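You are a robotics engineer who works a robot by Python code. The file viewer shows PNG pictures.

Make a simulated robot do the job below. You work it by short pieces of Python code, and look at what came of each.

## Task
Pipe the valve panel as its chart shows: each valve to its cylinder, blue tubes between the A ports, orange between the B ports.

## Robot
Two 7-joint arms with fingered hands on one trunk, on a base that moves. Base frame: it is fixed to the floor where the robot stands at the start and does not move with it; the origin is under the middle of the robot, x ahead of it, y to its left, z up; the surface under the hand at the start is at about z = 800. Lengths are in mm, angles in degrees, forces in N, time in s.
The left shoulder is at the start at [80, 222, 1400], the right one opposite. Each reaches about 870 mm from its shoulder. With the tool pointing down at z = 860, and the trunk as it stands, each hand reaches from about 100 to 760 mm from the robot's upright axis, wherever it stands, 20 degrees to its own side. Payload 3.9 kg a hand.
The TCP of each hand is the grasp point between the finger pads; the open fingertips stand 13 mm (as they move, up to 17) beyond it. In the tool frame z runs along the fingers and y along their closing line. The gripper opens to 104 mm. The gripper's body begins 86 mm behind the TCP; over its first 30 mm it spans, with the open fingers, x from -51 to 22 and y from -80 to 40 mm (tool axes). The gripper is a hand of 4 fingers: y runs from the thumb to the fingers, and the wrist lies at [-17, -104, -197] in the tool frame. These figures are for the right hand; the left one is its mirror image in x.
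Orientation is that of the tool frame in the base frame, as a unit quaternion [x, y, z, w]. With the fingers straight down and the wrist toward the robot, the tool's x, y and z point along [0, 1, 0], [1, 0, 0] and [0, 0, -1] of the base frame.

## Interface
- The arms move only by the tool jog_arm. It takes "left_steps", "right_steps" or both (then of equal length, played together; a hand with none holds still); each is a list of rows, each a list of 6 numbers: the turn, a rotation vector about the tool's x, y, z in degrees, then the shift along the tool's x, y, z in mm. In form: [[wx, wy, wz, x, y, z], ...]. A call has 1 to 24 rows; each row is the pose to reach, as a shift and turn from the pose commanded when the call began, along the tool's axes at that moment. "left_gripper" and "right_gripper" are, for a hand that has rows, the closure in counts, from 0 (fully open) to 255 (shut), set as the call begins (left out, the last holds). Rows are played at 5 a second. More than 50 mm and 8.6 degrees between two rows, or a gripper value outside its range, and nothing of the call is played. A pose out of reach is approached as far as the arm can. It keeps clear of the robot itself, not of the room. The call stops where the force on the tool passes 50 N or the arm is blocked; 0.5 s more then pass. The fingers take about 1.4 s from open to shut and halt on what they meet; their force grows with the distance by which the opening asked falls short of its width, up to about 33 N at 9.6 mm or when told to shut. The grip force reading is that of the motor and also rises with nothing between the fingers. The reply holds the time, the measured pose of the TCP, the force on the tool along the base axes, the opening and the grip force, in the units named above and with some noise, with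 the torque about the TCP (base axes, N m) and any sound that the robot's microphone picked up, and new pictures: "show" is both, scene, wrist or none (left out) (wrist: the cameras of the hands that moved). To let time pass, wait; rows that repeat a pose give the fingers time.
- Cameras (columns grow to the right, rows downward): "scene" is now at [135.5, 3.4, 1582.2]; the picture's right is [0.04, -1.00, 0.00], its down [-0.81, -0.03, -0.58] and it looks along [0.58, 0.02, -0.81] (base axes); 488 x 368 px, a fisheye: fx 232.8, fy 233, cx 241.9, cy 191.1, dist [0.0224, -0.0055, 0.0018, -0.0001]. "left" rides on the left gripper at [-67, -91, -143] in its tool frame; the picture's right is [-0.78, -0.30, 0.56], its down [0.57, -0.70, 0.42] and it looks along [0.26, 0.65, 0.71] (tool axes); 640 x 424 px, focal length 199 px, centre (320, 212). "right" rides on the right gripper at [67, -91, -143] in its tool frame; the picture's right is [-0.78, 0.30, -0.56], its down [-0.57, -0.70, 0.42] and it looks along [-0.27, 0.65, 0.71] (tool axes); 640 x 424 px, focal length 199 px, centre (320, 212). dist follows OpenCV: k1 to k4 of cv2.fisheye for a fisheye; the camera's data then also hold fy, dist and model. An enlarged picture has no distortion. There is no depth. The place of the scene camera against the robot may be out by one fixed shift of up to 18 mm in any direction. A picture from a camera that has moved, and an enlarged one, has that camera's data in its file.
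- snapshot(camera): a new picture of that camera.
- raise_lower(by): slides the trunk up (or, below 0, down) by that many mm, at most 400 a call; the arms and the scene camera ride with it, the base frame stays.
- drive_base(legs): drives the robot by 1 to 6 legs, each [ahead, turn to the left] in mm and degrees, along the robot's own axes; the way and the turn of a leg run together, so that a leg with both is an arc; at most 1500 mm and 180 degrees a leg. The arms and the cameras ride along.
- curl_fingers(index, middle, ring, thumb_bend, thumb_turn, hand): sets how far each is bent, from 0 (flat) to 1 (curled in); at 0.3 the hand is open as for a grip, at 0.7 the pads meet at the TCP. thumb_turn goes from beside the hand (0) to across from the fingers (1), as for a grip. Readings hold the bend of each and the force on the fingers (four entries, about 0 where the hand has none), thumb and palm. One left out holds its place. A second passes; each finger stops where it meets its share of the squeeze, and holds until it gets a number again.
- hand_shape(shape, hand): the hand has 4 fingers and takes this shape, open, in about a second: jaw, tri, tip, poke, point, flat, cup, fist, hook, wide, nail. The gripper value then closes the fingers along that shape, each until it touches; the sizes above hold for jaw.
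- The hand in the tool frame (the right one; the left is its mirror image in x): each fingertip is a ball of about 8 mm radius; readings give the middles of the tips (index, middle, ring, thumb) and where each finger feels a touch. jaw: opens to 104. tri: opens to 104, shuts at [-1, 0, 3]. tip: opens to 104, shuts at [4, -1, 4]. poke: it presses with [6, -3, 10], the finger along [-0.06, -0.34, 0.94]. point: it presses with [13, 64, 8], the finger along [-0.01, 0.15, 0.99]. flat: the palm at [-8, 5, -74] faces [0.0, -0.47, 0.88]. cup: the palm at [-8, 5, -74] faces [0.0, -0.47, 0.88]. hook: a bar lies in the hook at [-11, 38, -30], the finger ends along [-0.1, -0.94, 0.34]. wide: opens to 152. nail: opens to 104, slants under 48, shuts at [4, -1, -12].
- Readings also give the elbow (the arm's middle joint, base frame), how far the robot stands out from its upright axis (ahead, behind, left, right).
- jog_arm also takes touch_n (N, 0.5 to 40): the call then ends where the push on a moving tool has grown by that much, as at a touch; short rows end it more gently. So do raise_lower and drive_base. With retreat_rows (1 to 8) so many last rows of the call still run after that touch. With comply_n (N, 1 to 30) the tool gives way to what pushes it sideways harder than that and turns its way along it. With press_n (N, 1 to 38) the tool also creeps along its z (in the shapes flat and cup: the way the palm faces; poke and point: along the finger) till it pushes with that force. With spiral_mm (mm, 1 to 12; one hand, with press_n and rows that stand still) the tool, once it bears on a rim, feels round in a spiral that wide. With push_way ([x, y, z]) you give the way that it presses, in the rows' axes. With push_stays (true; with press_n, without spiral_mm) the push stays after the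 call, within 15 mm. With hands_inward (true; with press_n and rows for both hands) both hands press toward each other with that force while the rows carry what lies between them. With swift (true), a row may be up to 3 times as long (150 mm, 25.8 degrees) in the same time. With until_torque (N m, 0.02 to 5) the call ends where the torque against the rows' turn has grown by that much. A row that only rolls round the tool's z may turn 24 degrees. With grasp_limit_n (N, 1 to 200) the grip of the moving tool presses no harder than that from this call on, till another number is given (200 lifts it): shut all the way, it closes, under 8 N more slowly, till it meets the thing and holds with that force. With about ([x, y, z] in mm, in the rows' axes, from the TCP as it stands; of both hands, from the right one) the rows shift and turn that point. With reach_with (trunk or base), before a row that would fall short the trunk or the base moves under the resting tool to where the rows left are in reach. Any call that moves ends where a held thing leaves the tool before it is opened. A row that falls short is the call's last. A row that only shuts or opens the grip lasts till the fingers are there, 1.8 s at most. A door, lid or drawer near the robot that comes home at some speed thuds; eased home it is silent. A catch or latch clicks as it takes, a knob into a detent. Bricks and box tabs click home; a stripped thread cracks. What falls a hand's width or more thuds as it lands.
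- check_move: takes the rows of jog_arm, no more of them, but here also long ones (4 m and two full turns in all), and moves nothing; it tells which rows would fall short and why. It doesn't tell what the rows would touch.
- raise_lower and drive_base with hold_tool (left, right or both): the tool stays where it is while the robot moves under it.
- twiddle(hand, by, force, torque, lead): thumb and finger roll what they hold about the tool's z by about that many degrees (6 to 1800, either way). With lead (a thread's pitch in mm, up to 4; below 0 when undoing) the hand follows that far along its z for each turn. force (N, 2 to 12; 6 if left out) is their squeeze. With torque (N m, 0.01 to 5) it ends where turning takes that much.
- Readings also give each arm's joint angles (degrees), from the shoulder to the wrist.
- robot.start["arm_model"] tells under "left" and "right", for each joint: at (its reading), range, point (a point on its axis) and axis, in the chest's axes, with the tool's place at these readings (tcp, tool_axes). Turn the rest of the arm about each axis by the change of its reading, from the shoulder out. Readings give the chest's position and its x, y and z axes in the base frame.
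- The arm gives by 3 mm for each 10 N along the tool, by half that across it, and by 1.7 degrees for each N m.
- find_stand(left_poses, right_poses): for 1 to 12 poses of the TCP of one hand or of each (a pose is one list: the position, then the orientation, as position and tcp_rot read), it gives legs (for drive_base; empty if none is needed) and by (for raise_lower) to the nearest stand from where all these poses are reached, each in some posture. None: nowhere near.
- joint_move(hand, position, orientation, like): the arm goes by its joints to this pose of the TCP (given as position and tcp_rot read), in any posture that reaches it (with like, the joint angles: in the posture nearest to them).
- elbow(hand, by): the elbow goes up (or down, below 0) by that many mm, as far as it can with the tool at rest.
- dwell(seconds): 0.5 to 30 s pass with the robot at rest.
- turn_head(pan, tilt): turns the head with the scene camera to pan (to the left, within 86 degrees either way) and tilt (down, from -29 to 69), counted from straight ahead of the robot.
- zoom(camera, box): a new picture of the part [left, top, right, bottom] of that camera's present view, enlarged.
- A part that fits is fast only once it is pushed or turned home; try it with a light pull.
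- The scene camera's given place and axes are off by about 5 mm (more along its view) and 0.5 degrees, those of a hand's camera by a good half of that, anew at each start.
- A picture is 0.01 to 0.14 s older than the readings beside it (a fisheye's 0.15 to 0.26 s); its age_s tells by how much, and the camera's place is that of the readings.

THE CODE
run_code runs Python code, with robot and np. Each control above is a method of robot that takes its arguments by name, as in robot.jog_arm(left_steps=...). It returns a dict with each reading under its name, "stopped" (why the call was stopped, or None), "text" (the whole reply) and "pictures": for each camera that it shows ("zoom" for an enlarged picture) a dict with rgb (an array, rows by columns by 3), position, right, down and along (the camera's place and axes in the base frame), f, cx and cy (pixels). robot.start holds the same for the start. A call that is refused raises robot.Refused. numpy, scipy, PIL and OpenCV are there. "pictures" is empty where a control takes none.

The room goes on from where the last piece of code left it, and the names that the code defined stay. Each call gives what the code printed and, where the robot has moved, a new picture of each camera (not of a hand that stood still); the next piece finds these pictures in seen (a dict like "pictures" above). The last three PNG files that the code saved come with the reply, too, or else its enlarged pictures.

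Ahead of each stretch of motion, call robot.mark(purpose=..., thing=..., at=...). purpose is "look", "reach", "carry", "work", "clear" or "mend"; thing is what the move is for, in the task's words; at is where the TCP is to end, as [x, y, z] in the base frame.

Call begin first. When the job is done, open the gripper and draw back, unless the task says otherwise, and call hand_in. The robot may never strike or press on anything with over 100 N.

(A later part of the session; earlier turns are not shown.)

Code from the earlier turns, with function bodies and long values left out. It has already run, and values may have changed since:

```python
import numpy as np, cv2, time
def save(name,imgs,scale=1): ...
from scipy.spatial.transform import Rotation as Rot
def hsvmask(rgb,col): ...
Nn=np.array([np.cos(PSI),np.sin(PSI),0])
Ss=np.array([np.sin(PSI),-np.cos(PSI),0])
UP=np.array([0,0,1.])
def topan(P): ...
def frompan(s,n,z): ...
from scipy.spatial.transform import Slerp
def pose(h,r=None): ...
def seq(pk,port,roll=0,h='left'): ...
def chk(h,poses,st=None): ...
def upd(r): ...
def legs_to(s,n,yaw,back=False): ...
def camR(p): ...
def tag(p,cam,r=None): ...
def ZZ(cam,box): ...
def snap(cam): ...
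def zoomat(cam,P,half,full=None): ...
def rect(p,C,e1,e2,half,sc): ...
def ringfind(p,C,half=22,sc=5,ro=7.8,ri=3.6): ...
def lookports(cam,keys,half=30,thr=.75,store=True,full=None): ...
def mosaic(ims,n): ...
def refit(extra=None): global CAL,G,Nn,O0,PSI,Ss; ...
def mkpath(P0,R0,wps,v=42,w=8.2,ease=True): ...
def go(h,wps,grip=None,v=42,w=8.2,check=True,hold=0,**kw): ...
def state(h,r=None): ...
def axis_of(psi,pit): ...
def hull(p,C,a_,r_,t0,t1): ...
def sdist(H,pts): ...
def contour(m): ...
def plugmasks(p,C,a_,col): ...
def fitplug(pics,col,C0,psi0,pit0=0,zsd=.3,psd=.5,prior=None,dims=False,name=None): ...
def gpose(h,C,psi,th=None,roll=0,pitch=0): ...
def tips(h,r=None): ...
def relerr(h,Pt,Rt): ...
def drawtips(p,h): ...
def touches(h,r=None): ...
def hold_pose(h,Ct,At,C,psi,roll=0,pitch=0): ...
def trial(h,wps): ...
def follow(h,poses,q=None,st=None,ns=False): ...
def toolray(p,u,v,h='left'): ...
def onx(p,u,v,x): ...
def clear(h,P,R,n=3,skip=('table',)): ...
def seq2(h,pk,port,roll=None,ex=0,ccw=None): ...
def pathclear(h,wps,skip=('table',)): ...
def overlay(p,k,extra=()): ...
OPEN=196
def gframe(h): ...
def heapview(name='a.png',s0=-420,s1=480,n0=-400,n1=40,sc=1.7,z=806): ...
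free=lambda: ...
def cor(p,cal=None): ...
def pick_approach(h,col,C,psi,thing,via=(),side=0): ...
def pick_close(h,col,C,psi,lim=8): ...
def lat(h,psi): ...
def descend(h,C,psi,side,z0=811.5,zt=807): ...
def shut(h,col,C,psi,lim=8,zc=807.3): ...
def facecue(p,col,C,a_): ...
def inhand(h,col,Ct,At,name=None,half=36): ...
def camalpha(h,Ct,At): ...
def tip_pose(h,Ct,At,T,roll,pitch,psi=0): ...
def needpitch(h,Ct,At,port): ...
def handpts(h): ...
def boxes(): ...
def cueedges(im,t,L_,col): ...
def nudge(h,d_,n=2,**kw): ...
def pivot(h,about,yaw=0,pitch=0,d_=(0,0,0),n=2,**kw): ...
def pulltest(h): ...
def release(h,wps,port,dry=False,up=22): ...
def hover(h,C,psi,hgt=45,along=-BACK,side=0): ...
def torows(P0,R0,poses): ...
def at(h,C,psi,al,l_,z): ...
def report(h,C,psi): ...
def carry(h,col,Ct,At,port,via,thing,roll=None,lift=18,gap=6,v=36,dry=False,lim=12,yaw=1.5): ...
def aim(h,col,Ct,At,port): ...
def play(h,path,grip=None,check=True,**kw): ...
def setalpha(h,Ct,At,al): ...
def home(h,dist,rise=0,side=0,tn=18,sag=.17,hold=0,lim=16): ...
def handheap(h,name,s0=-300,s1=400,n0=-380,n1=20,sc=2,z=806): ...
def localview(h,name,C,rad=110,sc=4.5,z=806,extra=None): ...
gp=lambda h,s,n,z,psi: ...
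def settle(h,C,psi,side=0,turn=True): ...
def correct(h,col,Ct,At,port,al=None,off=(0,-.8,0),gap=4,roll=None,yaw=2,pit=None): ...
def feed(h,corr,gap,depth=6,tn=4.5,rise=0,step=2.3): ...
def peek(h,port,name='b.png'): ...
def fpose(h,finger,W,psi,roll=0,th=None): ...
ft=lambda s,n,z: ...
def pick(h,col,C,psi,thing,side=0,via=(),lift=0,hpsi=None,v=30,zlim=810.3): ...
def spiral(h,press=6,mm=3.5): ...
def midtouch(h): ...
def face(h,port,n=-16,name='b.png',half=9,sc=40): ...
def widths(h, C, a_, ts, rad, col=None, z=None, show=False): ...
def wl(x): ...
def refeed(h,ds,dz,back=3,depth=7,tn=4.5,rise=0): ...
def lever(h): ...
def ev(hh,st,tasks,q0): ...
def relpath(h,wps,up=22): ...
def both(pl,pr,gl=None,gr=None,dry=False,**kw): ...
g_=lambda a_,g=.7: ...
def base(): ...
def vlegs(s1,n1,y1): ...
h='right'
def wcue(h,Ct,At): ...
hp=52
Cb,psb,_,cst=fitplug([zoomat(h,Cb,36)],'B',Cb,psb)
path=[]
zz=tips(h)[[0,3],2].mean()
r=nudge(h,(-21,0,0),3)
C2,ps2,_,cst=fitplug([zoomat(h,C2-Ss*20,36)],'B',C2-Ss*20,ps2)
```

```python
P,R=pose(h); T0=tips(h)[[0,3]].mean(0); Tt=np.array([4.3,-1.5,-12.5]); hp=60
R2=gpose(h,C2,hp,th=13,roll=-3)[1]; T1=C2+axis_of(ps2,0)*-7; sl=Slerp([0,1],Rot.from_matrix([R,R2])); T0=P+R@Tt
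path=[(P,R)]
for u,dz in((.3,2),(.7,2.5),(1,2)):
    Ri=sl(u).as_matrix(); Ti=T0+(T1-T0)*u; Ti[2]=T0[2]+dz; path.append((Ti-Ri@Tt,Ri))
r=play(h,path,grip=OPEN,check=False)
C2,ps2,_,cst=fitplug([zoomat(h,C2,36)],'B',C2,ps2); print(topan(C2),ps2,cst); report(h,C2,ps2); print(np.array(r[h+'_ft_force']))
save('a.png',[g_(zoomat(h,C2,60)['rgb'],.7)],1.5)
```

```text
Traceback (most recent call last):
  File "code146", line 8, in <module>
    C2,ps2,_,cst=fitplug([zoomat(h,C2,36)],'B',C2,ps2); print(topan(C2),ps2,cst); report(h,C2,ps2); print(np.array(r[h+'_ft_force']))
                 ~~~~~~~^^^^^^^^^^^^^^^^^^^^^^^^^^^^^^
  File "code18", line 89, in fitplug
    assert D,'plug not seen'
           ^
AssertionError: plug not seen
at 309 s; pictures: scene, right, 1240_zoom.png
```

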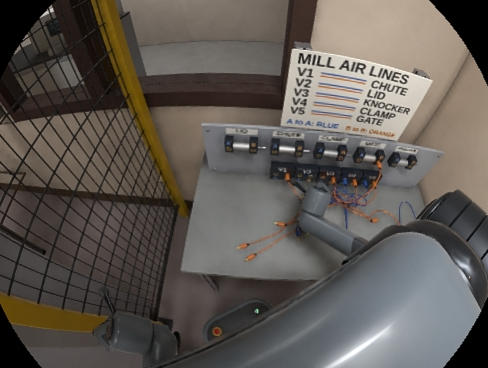

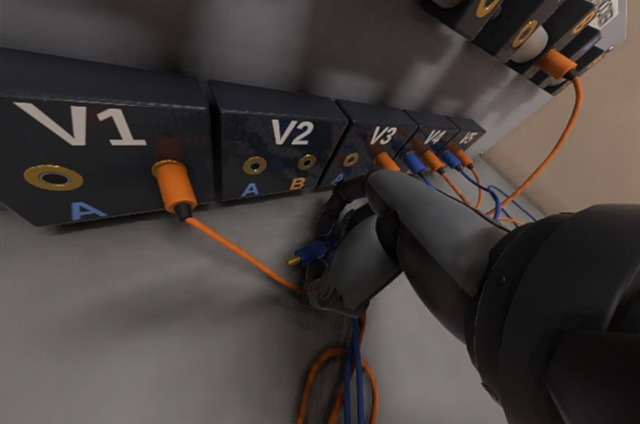

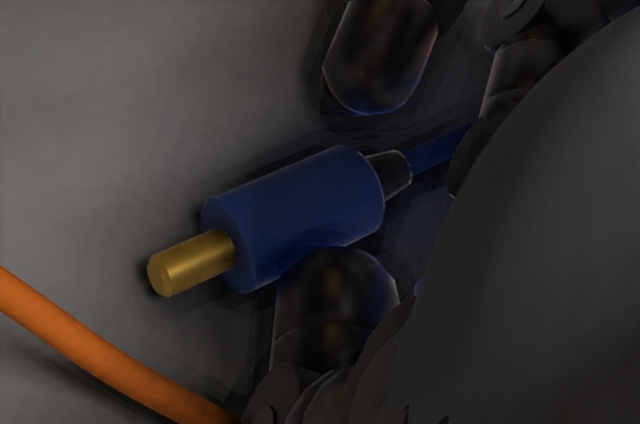

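```python
def bright(z,k=None):
    z=dict(z); im=z['rgb'].astype(float); k=k or max(1,95/np.percentile(im,70)); z['rgb']=np.clip(im*k,0,255).astype(np.uint8); return z
C2,ps2,_,cst=fitplug([bright(zoomat(h,C2,36),1.7)],'B',C2,85,name='a.png'); print(topan(C2),ps2,cst); report(h,C2,ps2); state(h)
```

```text
[-75.2 -56.8 806.4] 94.07688432109444 22.90560112760193
tips z [811.8 810.7] lat [ 13.3 -17.9] along [-20.6   5.7] None [0.1, 0.1, 0.1, 0.0, 0.1, 0.0]
t 308.4 tcp [-65.4 -59.3 798.1] F(s,n,z) [-2.4  1.3  2.5] w 24.1 gf 0.0 ff [0.1, 0.1, 0.1, 0.0, 0.1, 0.0]
  tips [[8.9, 19.2, -11.6], [-11.1, -2.4, -45.7], [-30.1, -7.4, -54.2], [1.7, -21.0, -12.9]] q [-18  32 -18  87 -20 -57 120] elbow [  68.2 -442.6 1133.4]
  | right joints allow a turn about the tool's z of: [140.0, -360.0]
at 309 s; pictures: a.png
```

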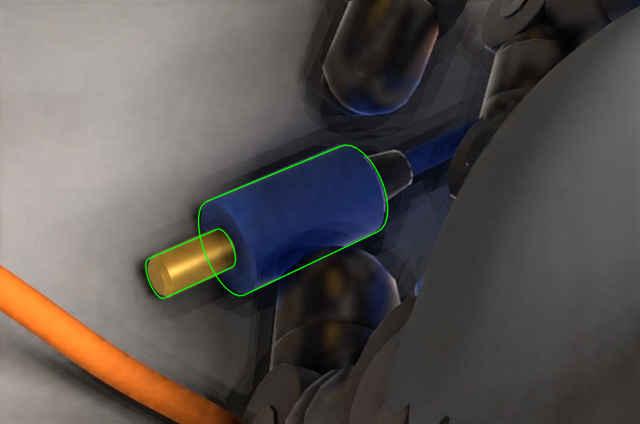

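```python
_hm=hsvmask
def hsvmask(rgb,col):
    k=float(np.clip(110/max(np.percentile(rgb.max(2),75),1),1,1.9)); return _hm(np.clip(rgb*k,0,255).astype(np.uint8),col)
P,R=pose(h); T0=tips(h)[[0,3]].mean(0); Tt=R.T@(T0-P); hp=73
R2=gpose(h,C2,hp,th=13,roll=-1.5)[1]; T1=C2+axis_of(ps2,0)*-4; T1[2]=T0[2]; sl=Slerp([0,1],Rot.from_matrix([R,R2])); path=[]
for u in(.5,1): Ri=sl(u).as_matrix(); path.append((T0+(T1-T0)*u-Ri@Tt,Ri))
path.append((path[-1][0]-UP*2,R2))
r=play(h,path,check=False); report(h,C2,ps2); print(np.array(r[h+'_ft_force']))
r=upd(robot.jog_arm(right_steps=[[0]*6]*2,right_gripper=255,grasp_limit_n=9)); state(h)
C2,ps2,_,cst=fitplug([zoomat(h,C2,36)],'B',C2,85,name='a.png'); print(topan(C2),ps2,cst); report(h,C2,ps2)
```

```text
tips z [810.1 809.5] lat [ 19.5 -17.2] along [-12.3   5.7] None [0.0, 0.0, 0.0, 0.0, 0.0, 0.0]
[1.1 2.3 2.7]
t 311.3 tcp [-69.3 -56.5 797.3] F(s,n,z) [-1.2  2.1  2.7] w 8.6 gf 8.9 ff [7.2, 0.0, 0.0, 0.1, 7.3, 0.0]
  tips [[8.1, 10.0, -12.2], [-11.0, -3.1, -54.5], [-29.9, -7.7, -61.7], [1.8, -15.1, -14.7]] q [-20  37 -20  88 -16 -47 112] elbow [  90.1 -433.9 1148.2]
  | right joints allow a turn about the tool's z of: [150.0, -350.0]
[-76.7 -54.1 806.4] 78.1533427118227 31.933713703652128
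tips z [811.  812.1] lat [ 10.5 -15.3] along [-6.8 -3.8] [[-68.2, -52.2, 807.0], None, None, [-77.4, -63.0, 805.5]] [7.2, 0.0, 0.0, 0.1, 7.3, 0.0]
at 311 s; pictures: scene, right, a.png
```

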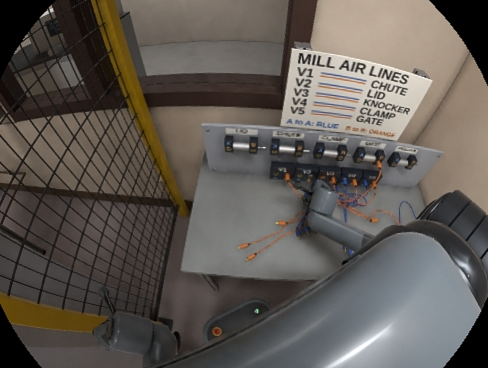

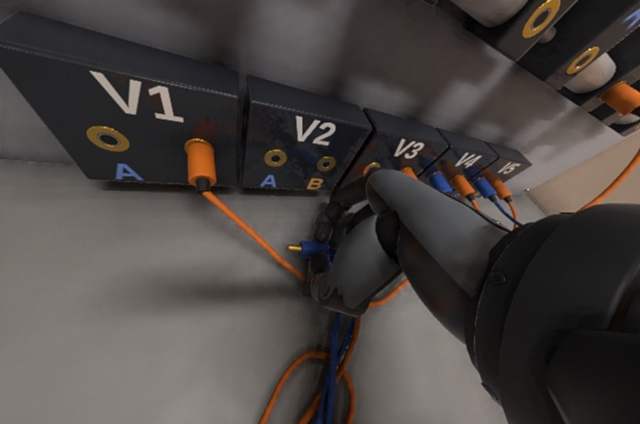

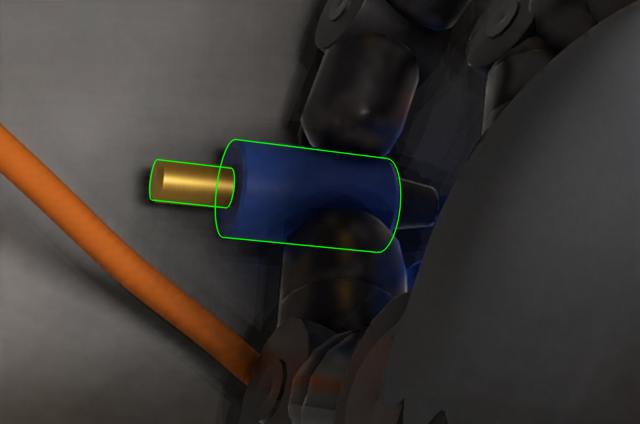

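```python
P,R=pose(h); Cm=C2.copy(); Cm[2]=807; Ct=R.T@(Cm-P); At=R.T@axis_of(ps2,0)
hpz=lambda s,n,z,ps,pit=0,roll=0: hold_pose(h,Ct,At,frompan(s,n,z),ps,roll,pit)
wps=[(P+UP*16-Nn*2,R),hpz(-92,-78,848,85),hpz(-150,-112,858,97),hpz(-225,-115,852,100)]
print(pathclear(h,wps))
robot.mark(purpose='work',thing='blue tube out of the heap',at=frompan(-520,-130,860).tolist())
r=go(h,wps,grip=255,v=24,grasp_limit_n=10); state(h)
def knot(name='a.png',s0=-260,s1=300,n0=-300,n1=30,sc=2.6): heapview(name,s0,s1,n0,n1,sc)
knot()
```

```text
(12.8, 'ixpip', 'valves')
t 313.7 tcp [-214.5 -114.9  839.1] F(s,n,z) [ 1.1  0.5 -0.7] w 6.2 gf 4.3 ff [4.7, 0.0, 0.0, 0.0, 4.6, 0.0]
  tips [[8.1, 9.5, -10.9], [-10.9, -3.0, -54.9], [-29.9, -4.8, -61.7], [-0.3, -15.6, -12.8]] q [-17  38 -32 103 -17 -54 100] elbow [  85.5 -419.8 1147.6]
  | right joints allow a turn about the tool's z of: [160.0, -350.0]
at 314 s; pictures: scene, right, a.png
```

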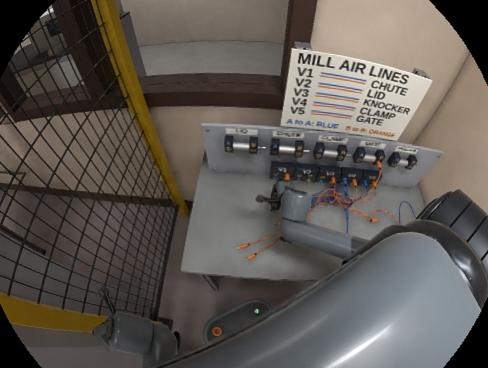

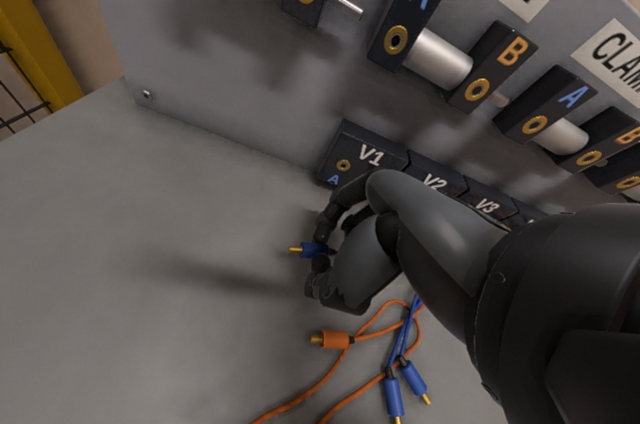

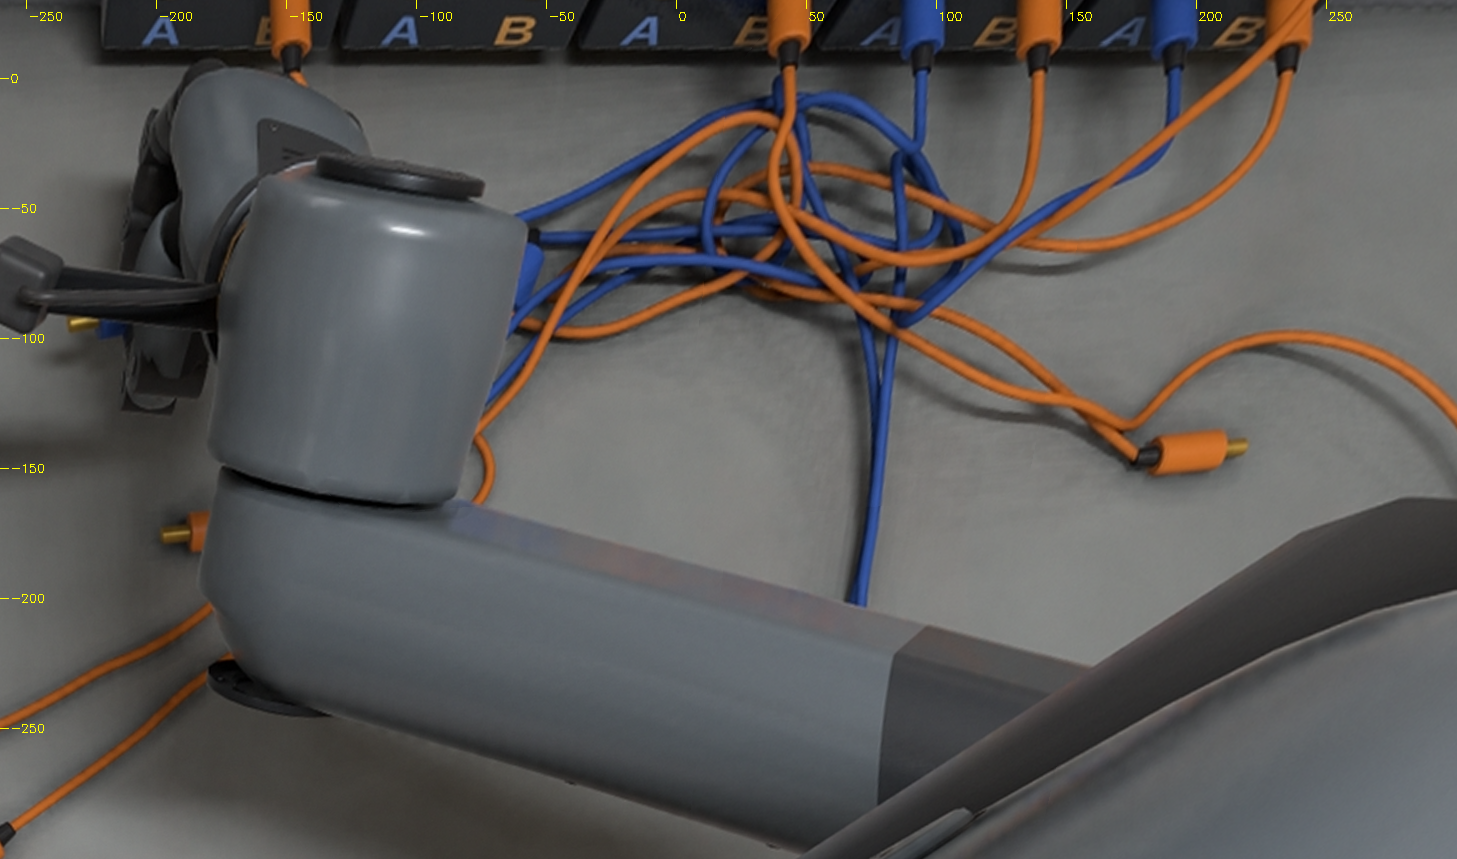

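```python
r=go(h,[hpz(-305,-120,845,100)],v=22,hold=2); state(h); print(touches(h))
knot()
```

```text
t 315.1 tcp [-299.9 -120.5  839.1] F(s,n,z) [ 0.8  0.3 -0.1] w 5.8 gf 4.5 ff [4.5, 0.0, 0.1, 0.1, 4.4, 0.0]
  tips [[8.1, 9.5, -10.9], [-10.9, -3.0, -54.9], [-29.9, -4.8, -61.7], [-0.3, -15.6, -12.8]] q [ -7  28 -38  96 -20 -60 100] elbow [  28.  -406.5 1116.1]
  | right joints allow a turn about the tool's z of: [130.0, -360.0]
[[-301.9, -115.8, 846.9], None, None, [-302.6, -129.6, 848.5]]
at 315 s; pictures: scene, right, a.png
```

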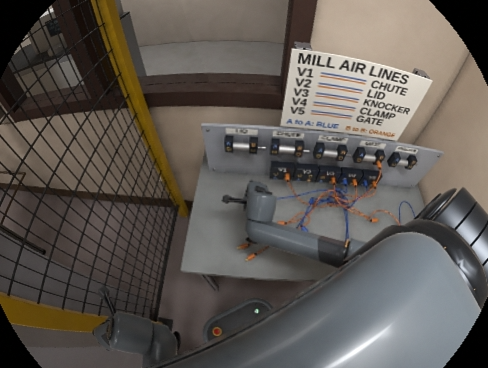

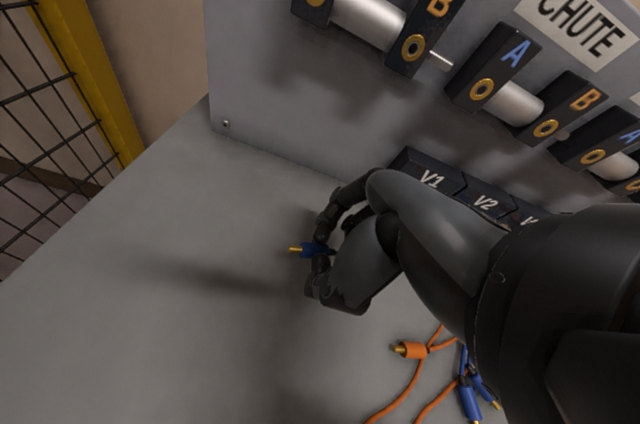

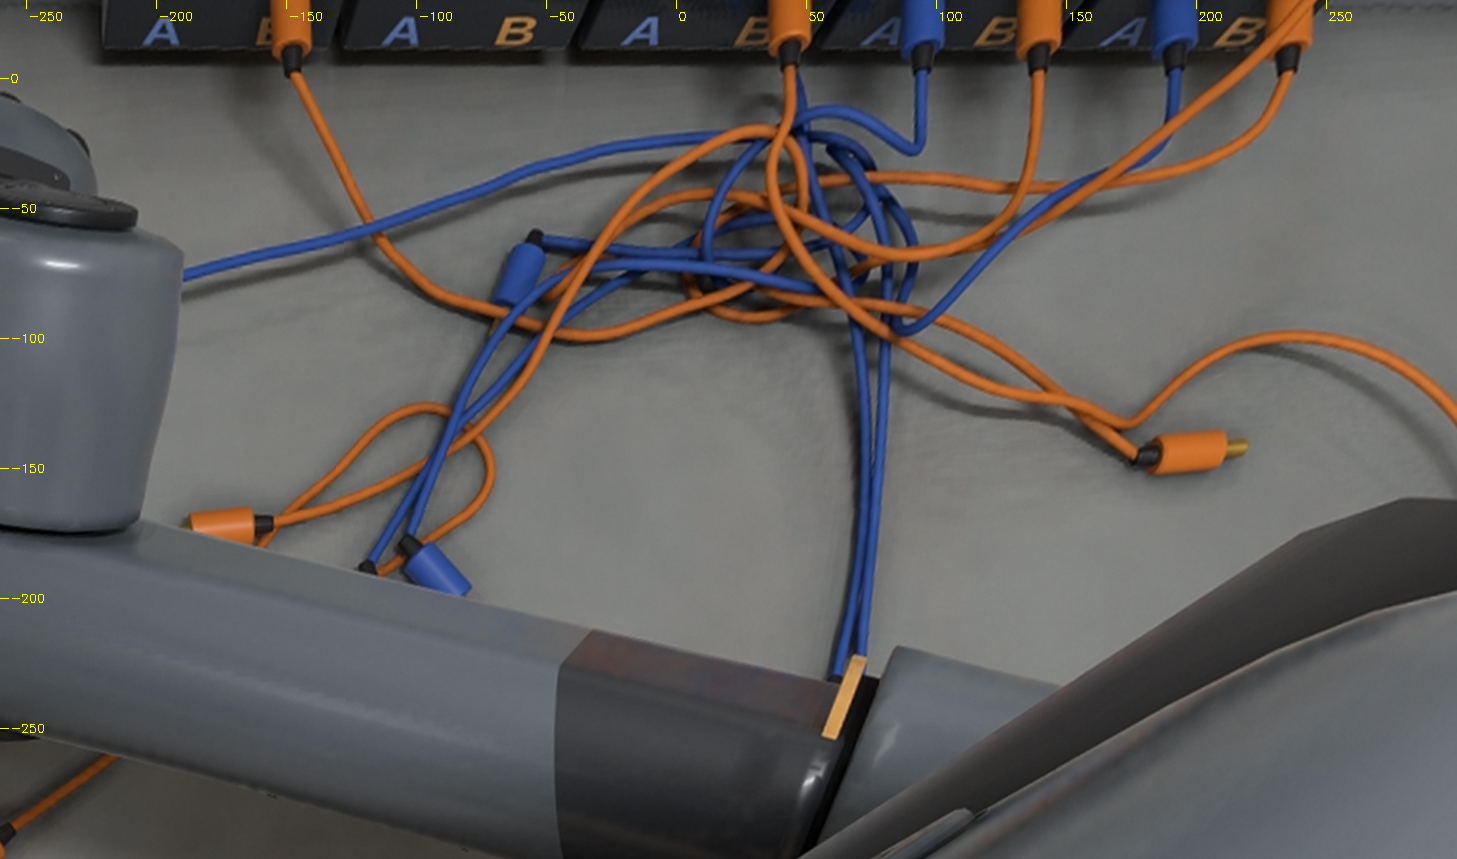

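```python
r=go(h,[hpz(-375,-122,845,100)],v=20,hold=2); state(h); print(touches(h))
knot(s0=-200,s1=260,n0=-260,sc=3.2)
```

```text
t 316.6 tcp [-365.7 -121.   833.4] F(s,n,z) [ 0.5 -0.5  0.3] w 5.8 gf 4.5 ff [4.4, 0.1, 0.0, 0.1, 4.3, 0.1]
  tips [[8.1, 9.5, -10.9], [-10.9, -3.0, -54.9], [-29.9, -4.8, -61.7], [0.2, -14.1, -13.1]] q [  1  20 -41  88 -22 -64 102] elbow [ -33.4 -390.9 1101.8]
  | right joints allow a turn about the tool's z of: [120.0, -360.0]
[[-366.6, -116.8, 840.7], None, None, [-368.5, -129.2, 842.8]]
at 317 s; pictures: scene, right, a.png
```

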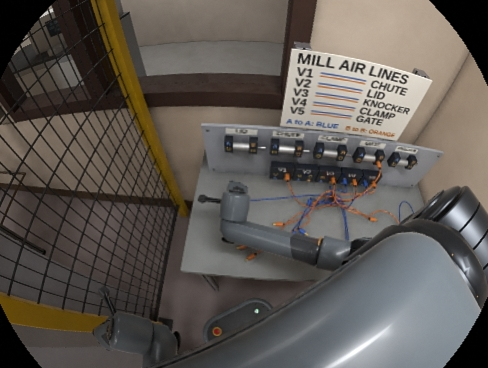

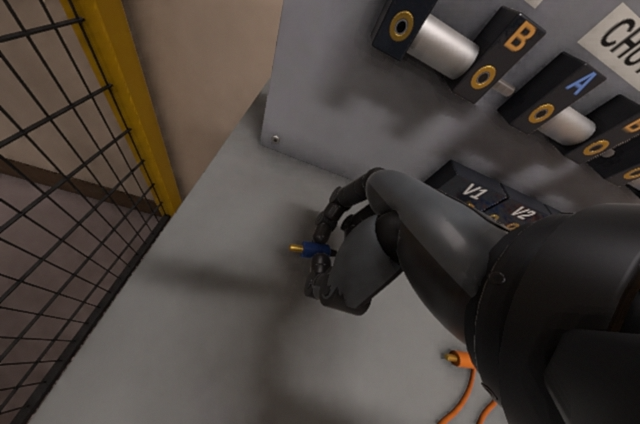

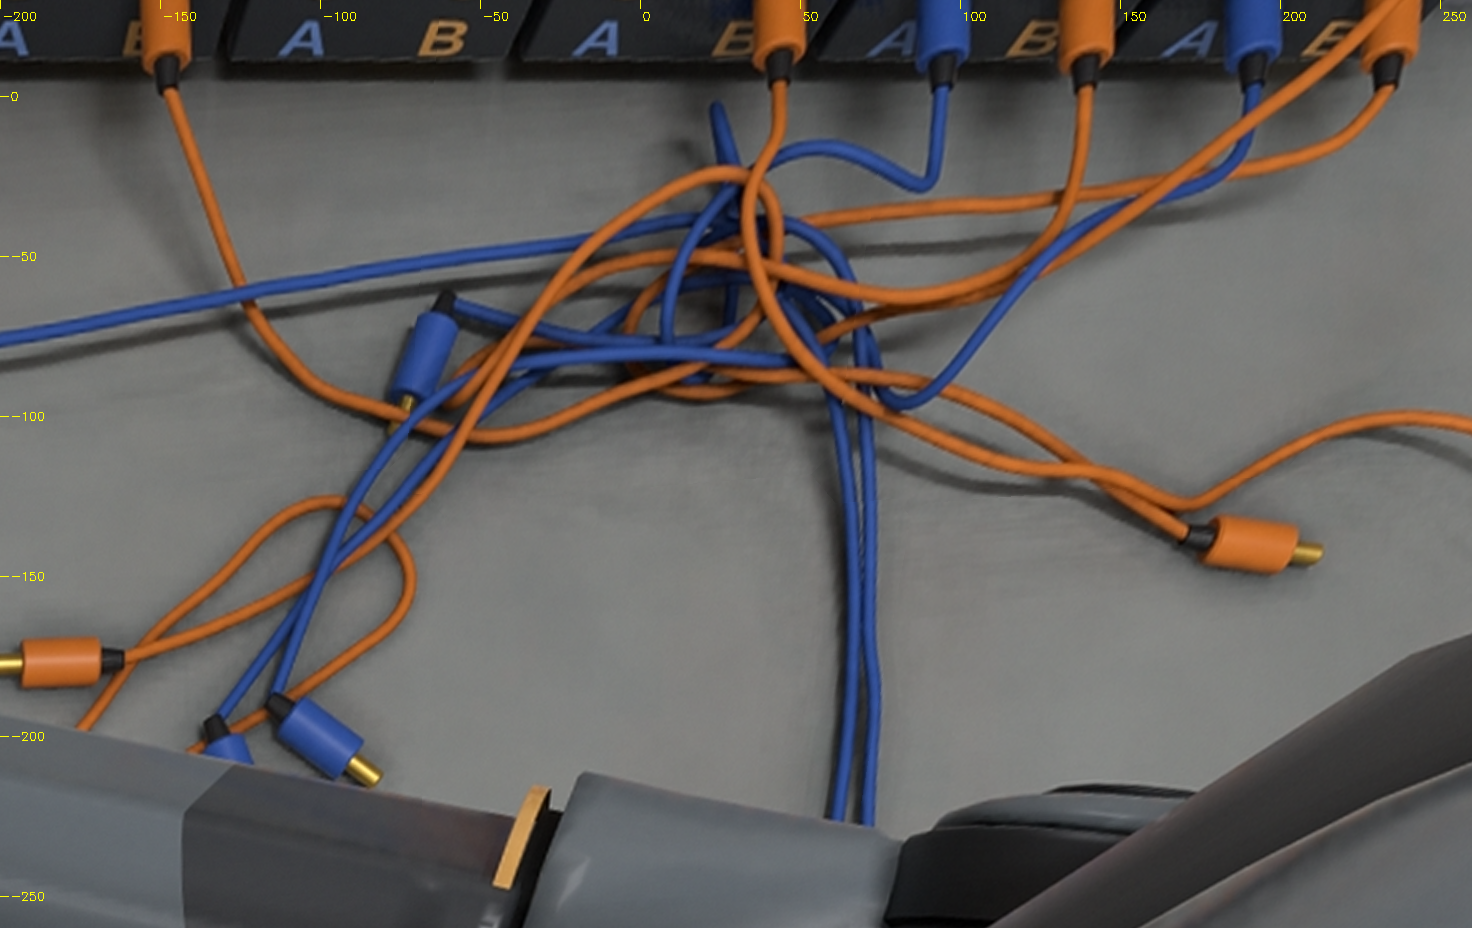

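```python
r=go(h,[hpz(-455,-125,845,100)],v=8,grip=255,grasp_limit_n=13,touch_n=5); state(h); print(touches(h))
knot(s0=-200,s1=260,n0=-260,sc=3.2)
```

```text
t 320.8 tcp [-448.3 -123.5  835.9] F(s,n,z) [ 2.   0.7 -0.8] w 5.2 gf 12.5 ff [10.8, 0.0, 0.0, 0.0, 10.6, 0.0]
  tips [[7.4, 7.7, -10.7], [-10.7, -2.1, -56.9], [-29.9, -3.4, -65.3], [-0.7, -13.9, -13.0]] q [ 12  12 -45  76 -22 -67 106] elbow [ -97.1 -367.6 1099.3]
  | right joints allow a turn about the tool's z of: [100.0, -180.0]
[[-449.9, -118.1, 842.5], None, None, [-452.3, -132.4, 843.7]]
at 321 s; pictures: scene, right, a.png
```

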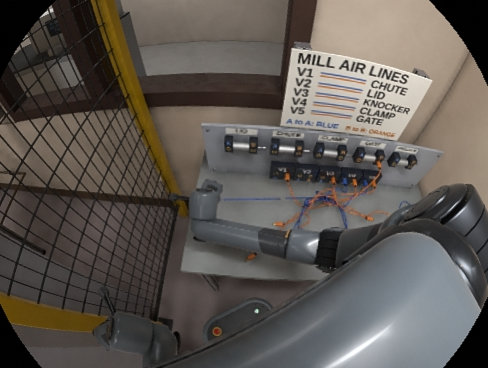

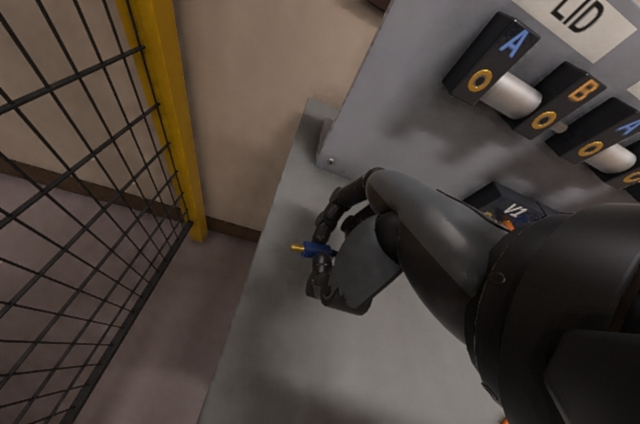

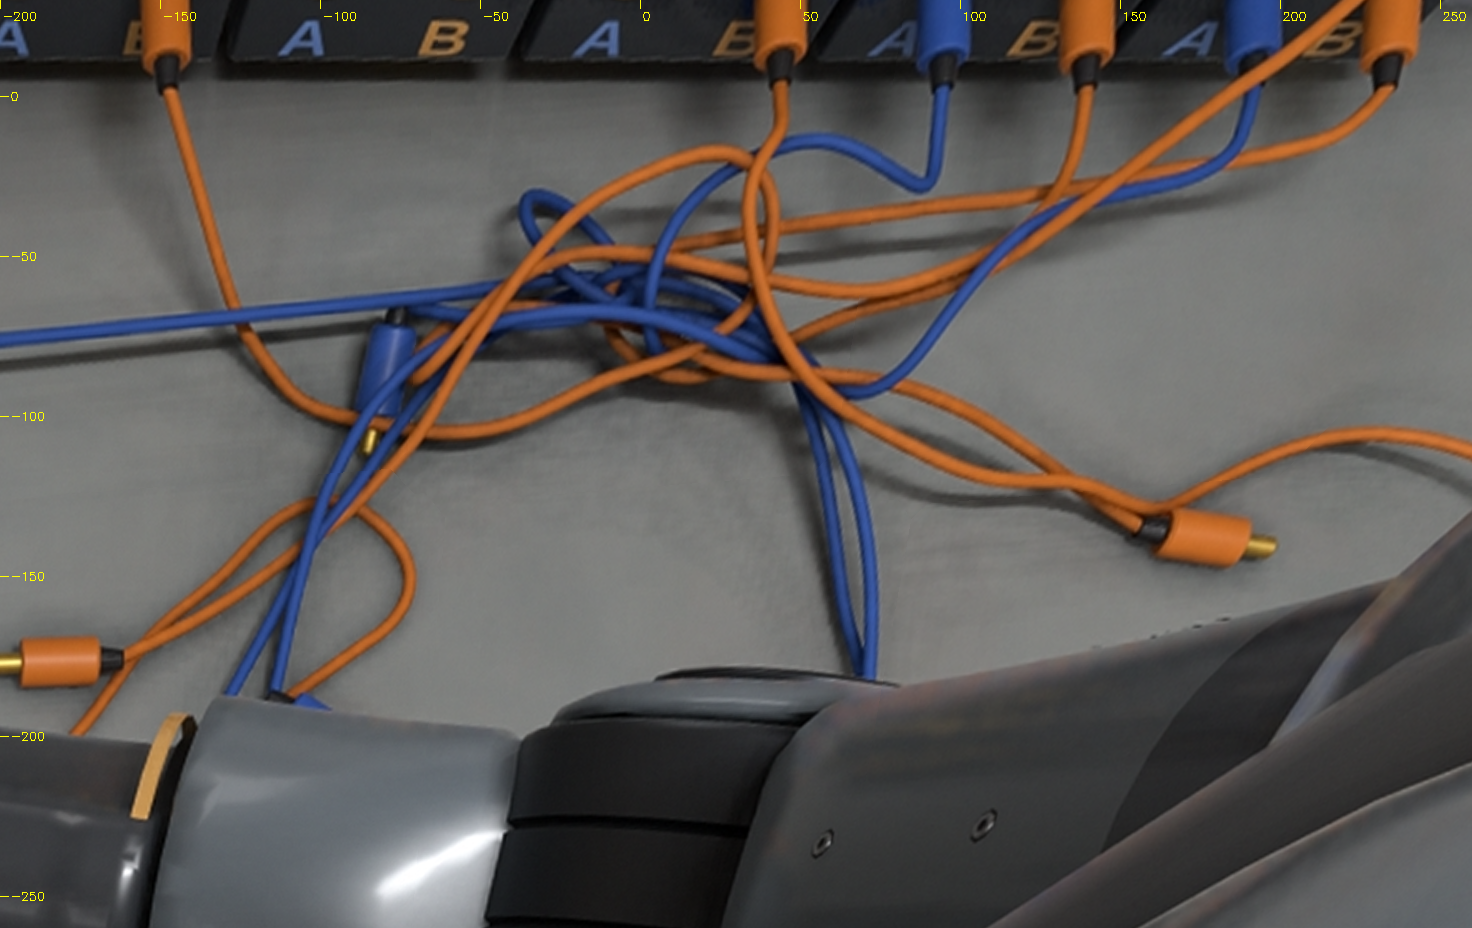

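```python
z=zoomat('scene',frompan(-10,-65,815),30.7); im=g_(z['rgb'],.75); save('a.png',[im[90:400,20:470]],3.4)
```

```text
at 321 s; pictures: a.png
```

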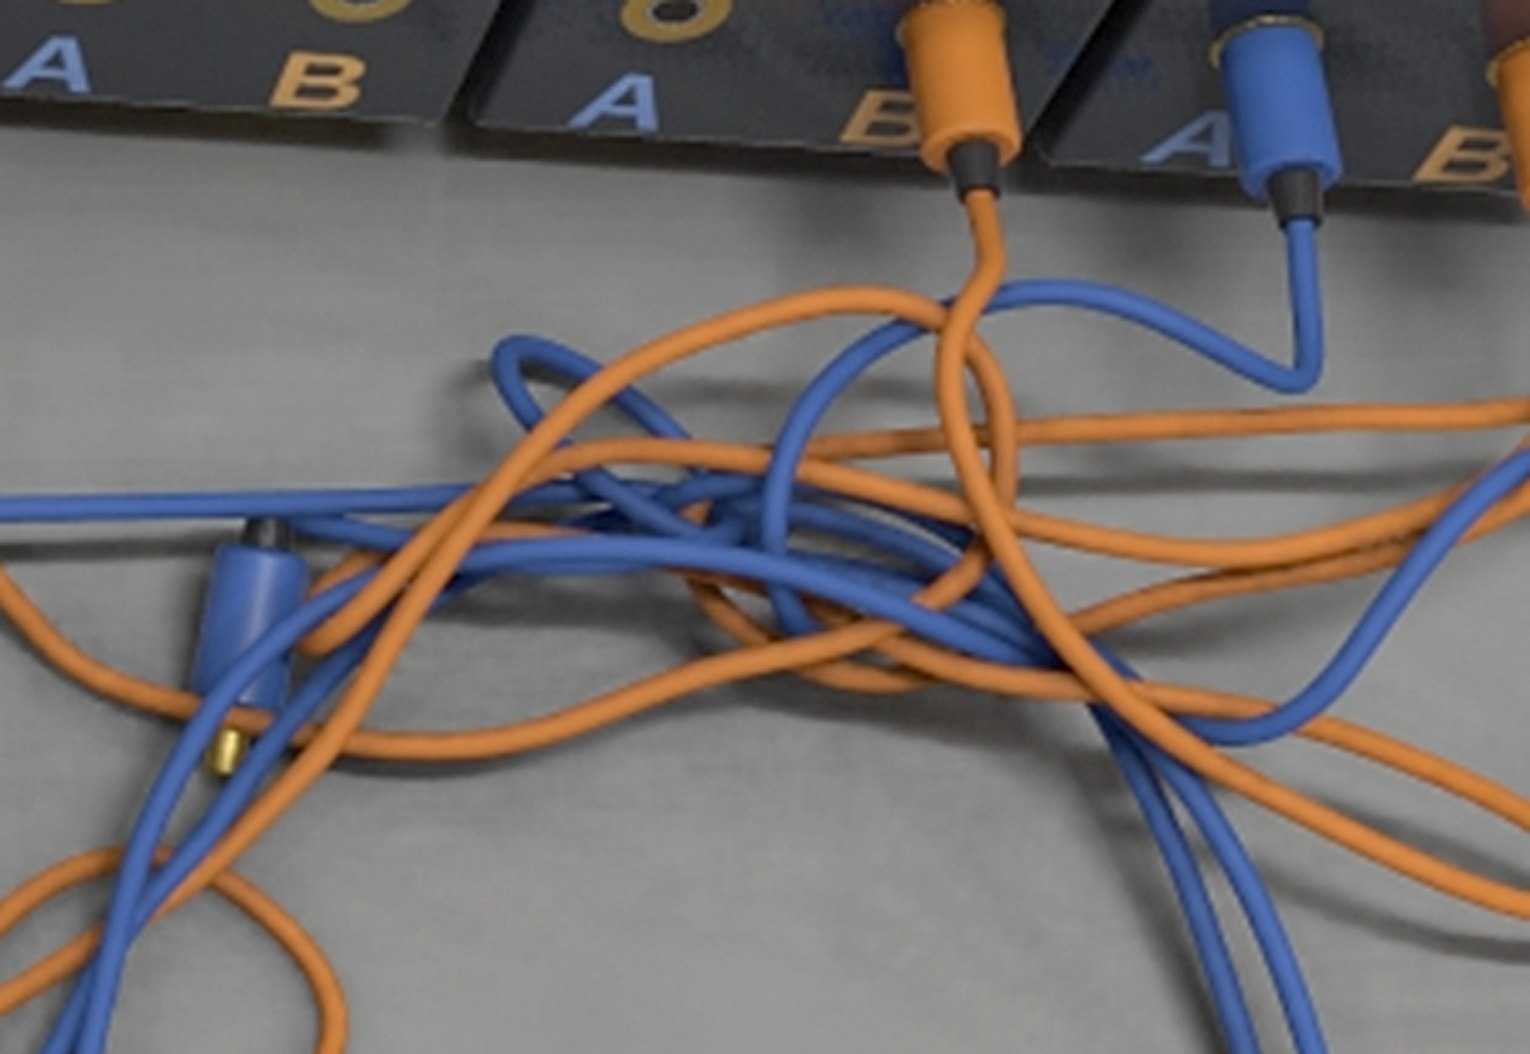

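```python
r=go(h,[hpz(-535,-130,850,100)],v=8,grip=255,grasp_limit_n=15,touch_n=5); state(h); print(touches(h))
def knotz(P=None,name='a.png'):
    z=zoomat('scene',frompan(-10,-65,815) if P is None else P,30.7); im=g_(z['rgb'],.75); save(name,[im[70:420,10:478]],3.1)
knotz()
```

```text
t 324.5 tcp [-523.4 -127.9  840.1] F(s,n,z) [ 3.6  0.1 -0.5] w 4.7 gf 14.7 ff [13.2, 0.1, 0.1, 0.1, 12.7, 0.0]
  tips [[7.4, 7.7, -10.7], [-10.7, -2.1, -56.9], [-29.9, -3.4, -65.3], [-0.5, -14.8, -13.1]] q [ 25   6 -53  61 -15 -68 113] elbow [-170.8 -340.2 1122.5]
  | right joints allow a turn about the tool's z of: [40.0, -150.0]
[[-524.8, -125.3, 846.1], None, None, [-525.1, -135.7, 848.4]]
at 325 s; pictures: scene, right, a.png
```

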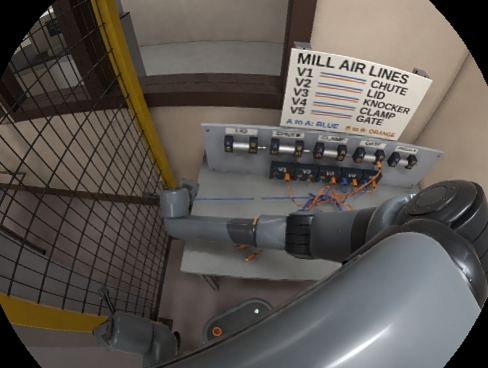

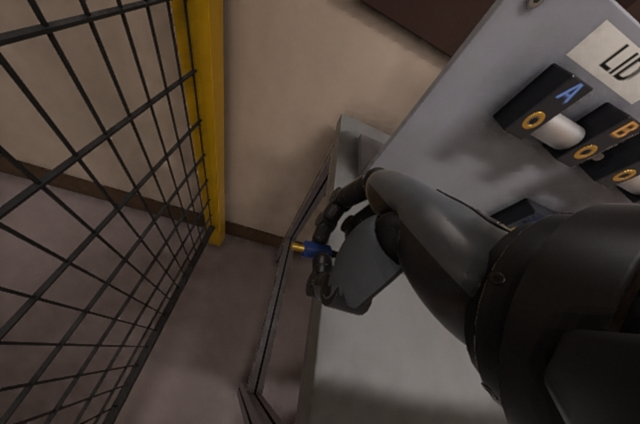

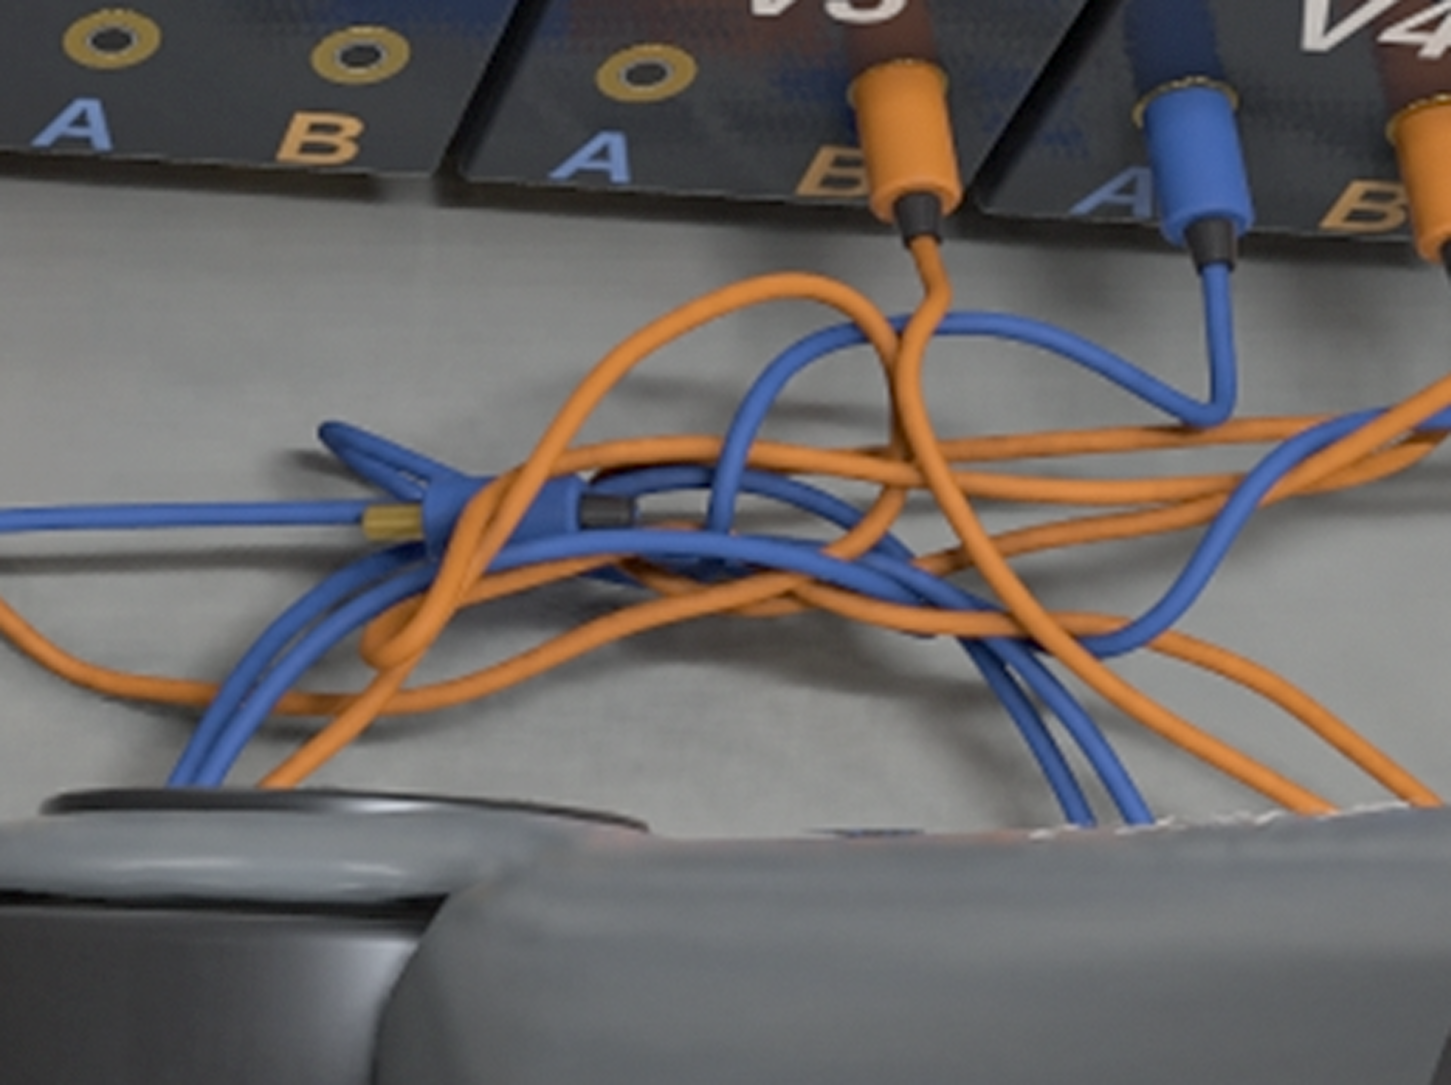

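```python
r=go(h,[hpz(-590,-135,855,100)],v=7,grip=255,grasp_limit_n=16,touch_n=4); state(h); print(touches(h))
knotz(); save('b.png',[g_(zoomat(h,pose(h)[0],50)['rgb'])])
```

```text
STOPPED: stopped in row 7 (right hand): the force on the tool changed by as much as was asked; the commanded pose now lies on the row's line, as far along as the tool got
t 326.8 tcp [-556.7 -130.5  842.7] F(s,n,z) [5.6 0.5 0.1] w 4.8 gf 16.0 ff [15.6, 0.0, 0.1, 0.0, 15.3, 0.0]
  tips [[7.4, 7.7, -10.7], [-10.7, -2.1, -56.9], [-29.9, -3.4, -65.3], [-0.5, -12.6, -13.2]] q [ 30   0 -53  52 -14 -67 114] elbow [-203.4 -345.3 1136.7]
  | right joints allow a turn about the tool's z of: [20.0, -140.0]
  | stopped in row 7 (right hand): the force on the tool changed by as much as was asked; the commanded pose now lies on the row's line, as far along as the tool got
[[-558.6, -125.7, 850.5], None, None, [-558.3, -138.8, 852.2]]
at 327 s; pictures: scene, right, a.png, b.png
```

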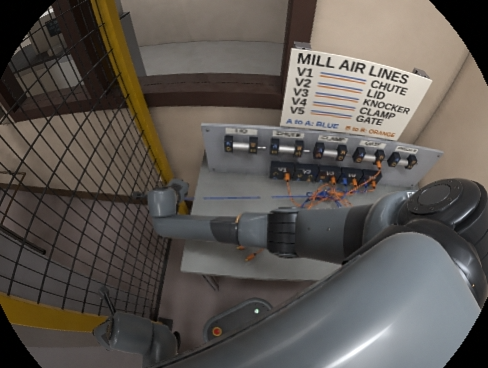

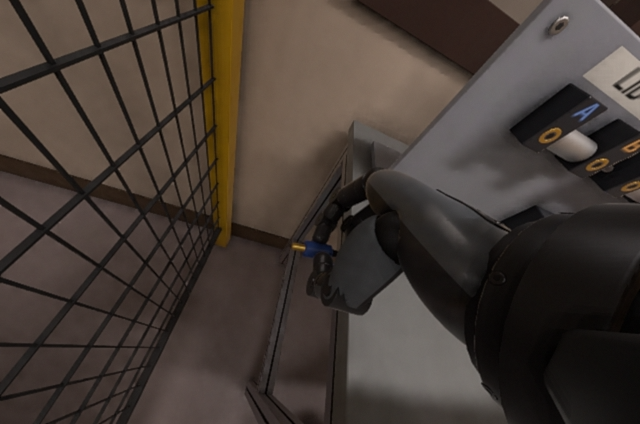

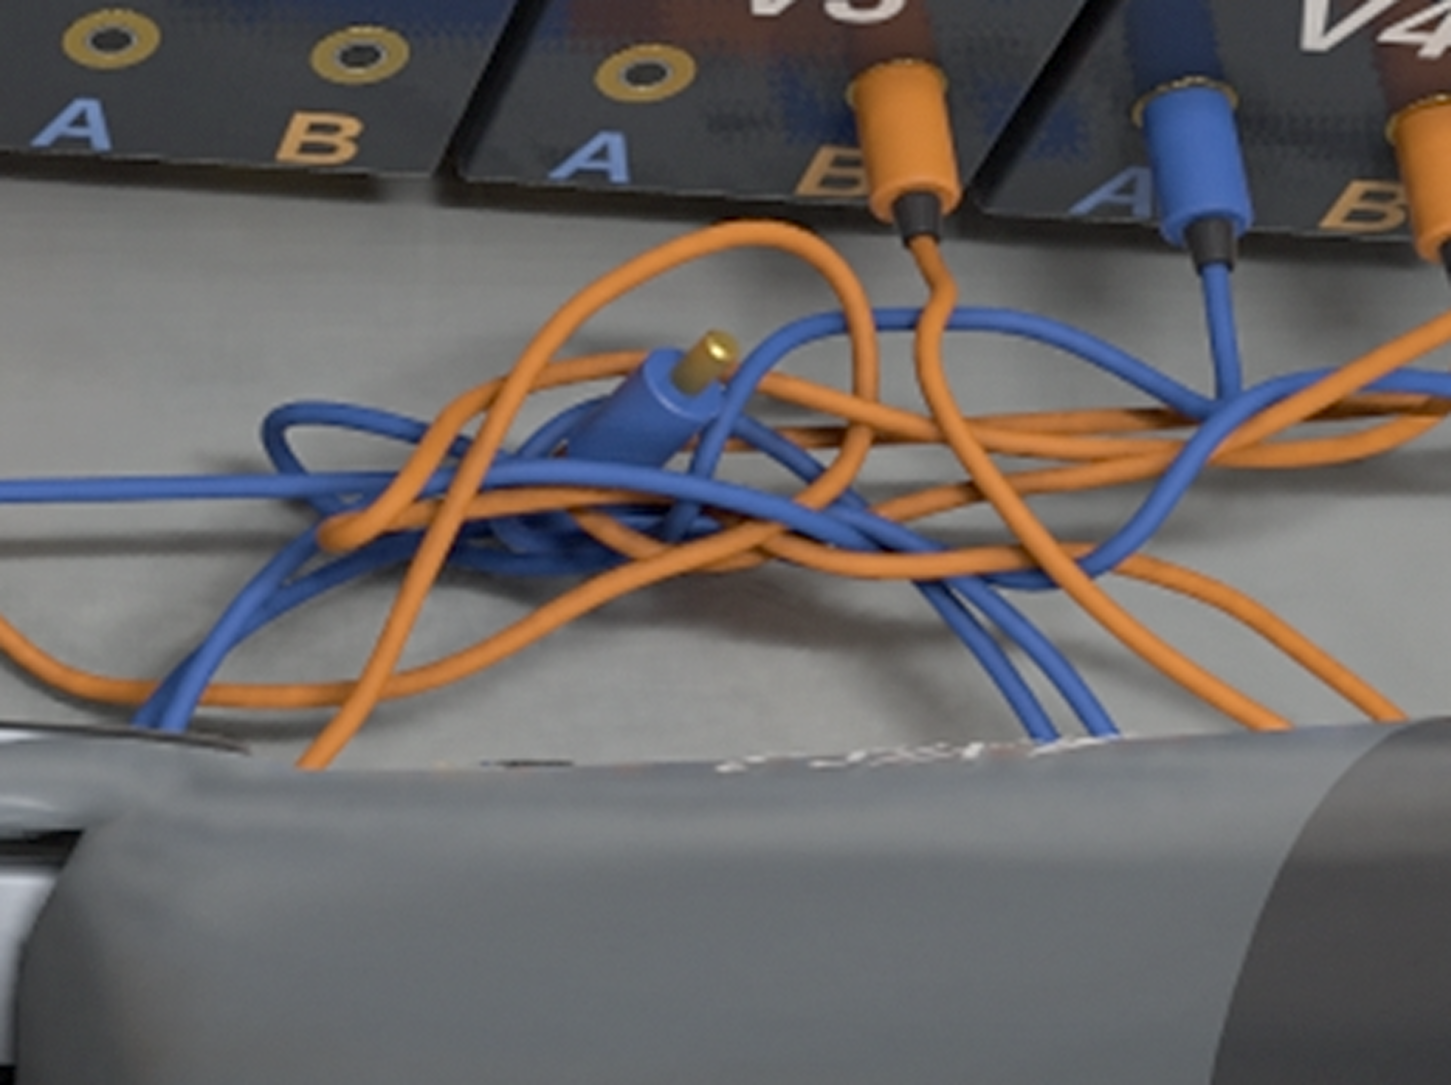

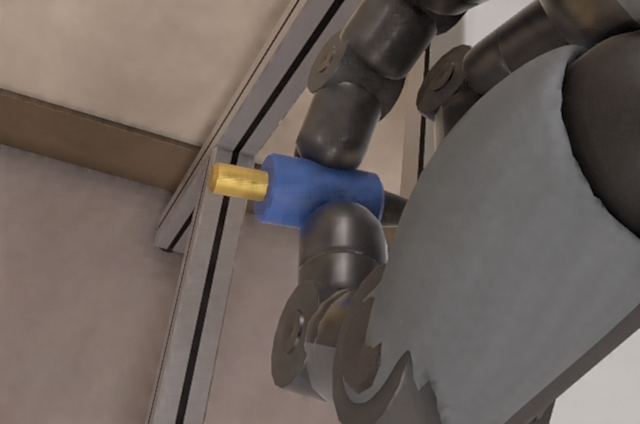

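```python
r=nudge(h,(32,3,-3),3); knotz(name='a.png')
```

```text
t 328.0 tcp [-524.5 -131.5  839.6] F(s,n,z) [0.9 0.2 0.3] w 4.7 gf 16.3 ff [15.7, 0.0, 0.0, 0.0, 14.9, 0.0]
  tips [[7.4, 7.7, -10.7], [-10.7, -2.1, -56.9], [-29.9, -3.4, -65.3], [1.0, -13.6, -12.2]] q [ 25   5 -53  61 -16 -68 112] elbow [-169.6 -346.4 1121.7]
  | right joints allow a turn about the tool's z of: [40.0, -150.0]
moved [32.2 -0.9 -3.1] [[-526.2, -128.7, 847.2], None, None, [-525.3, -139.2, 849.3]]
at 328 s; pictures: scene, right, a.png
```

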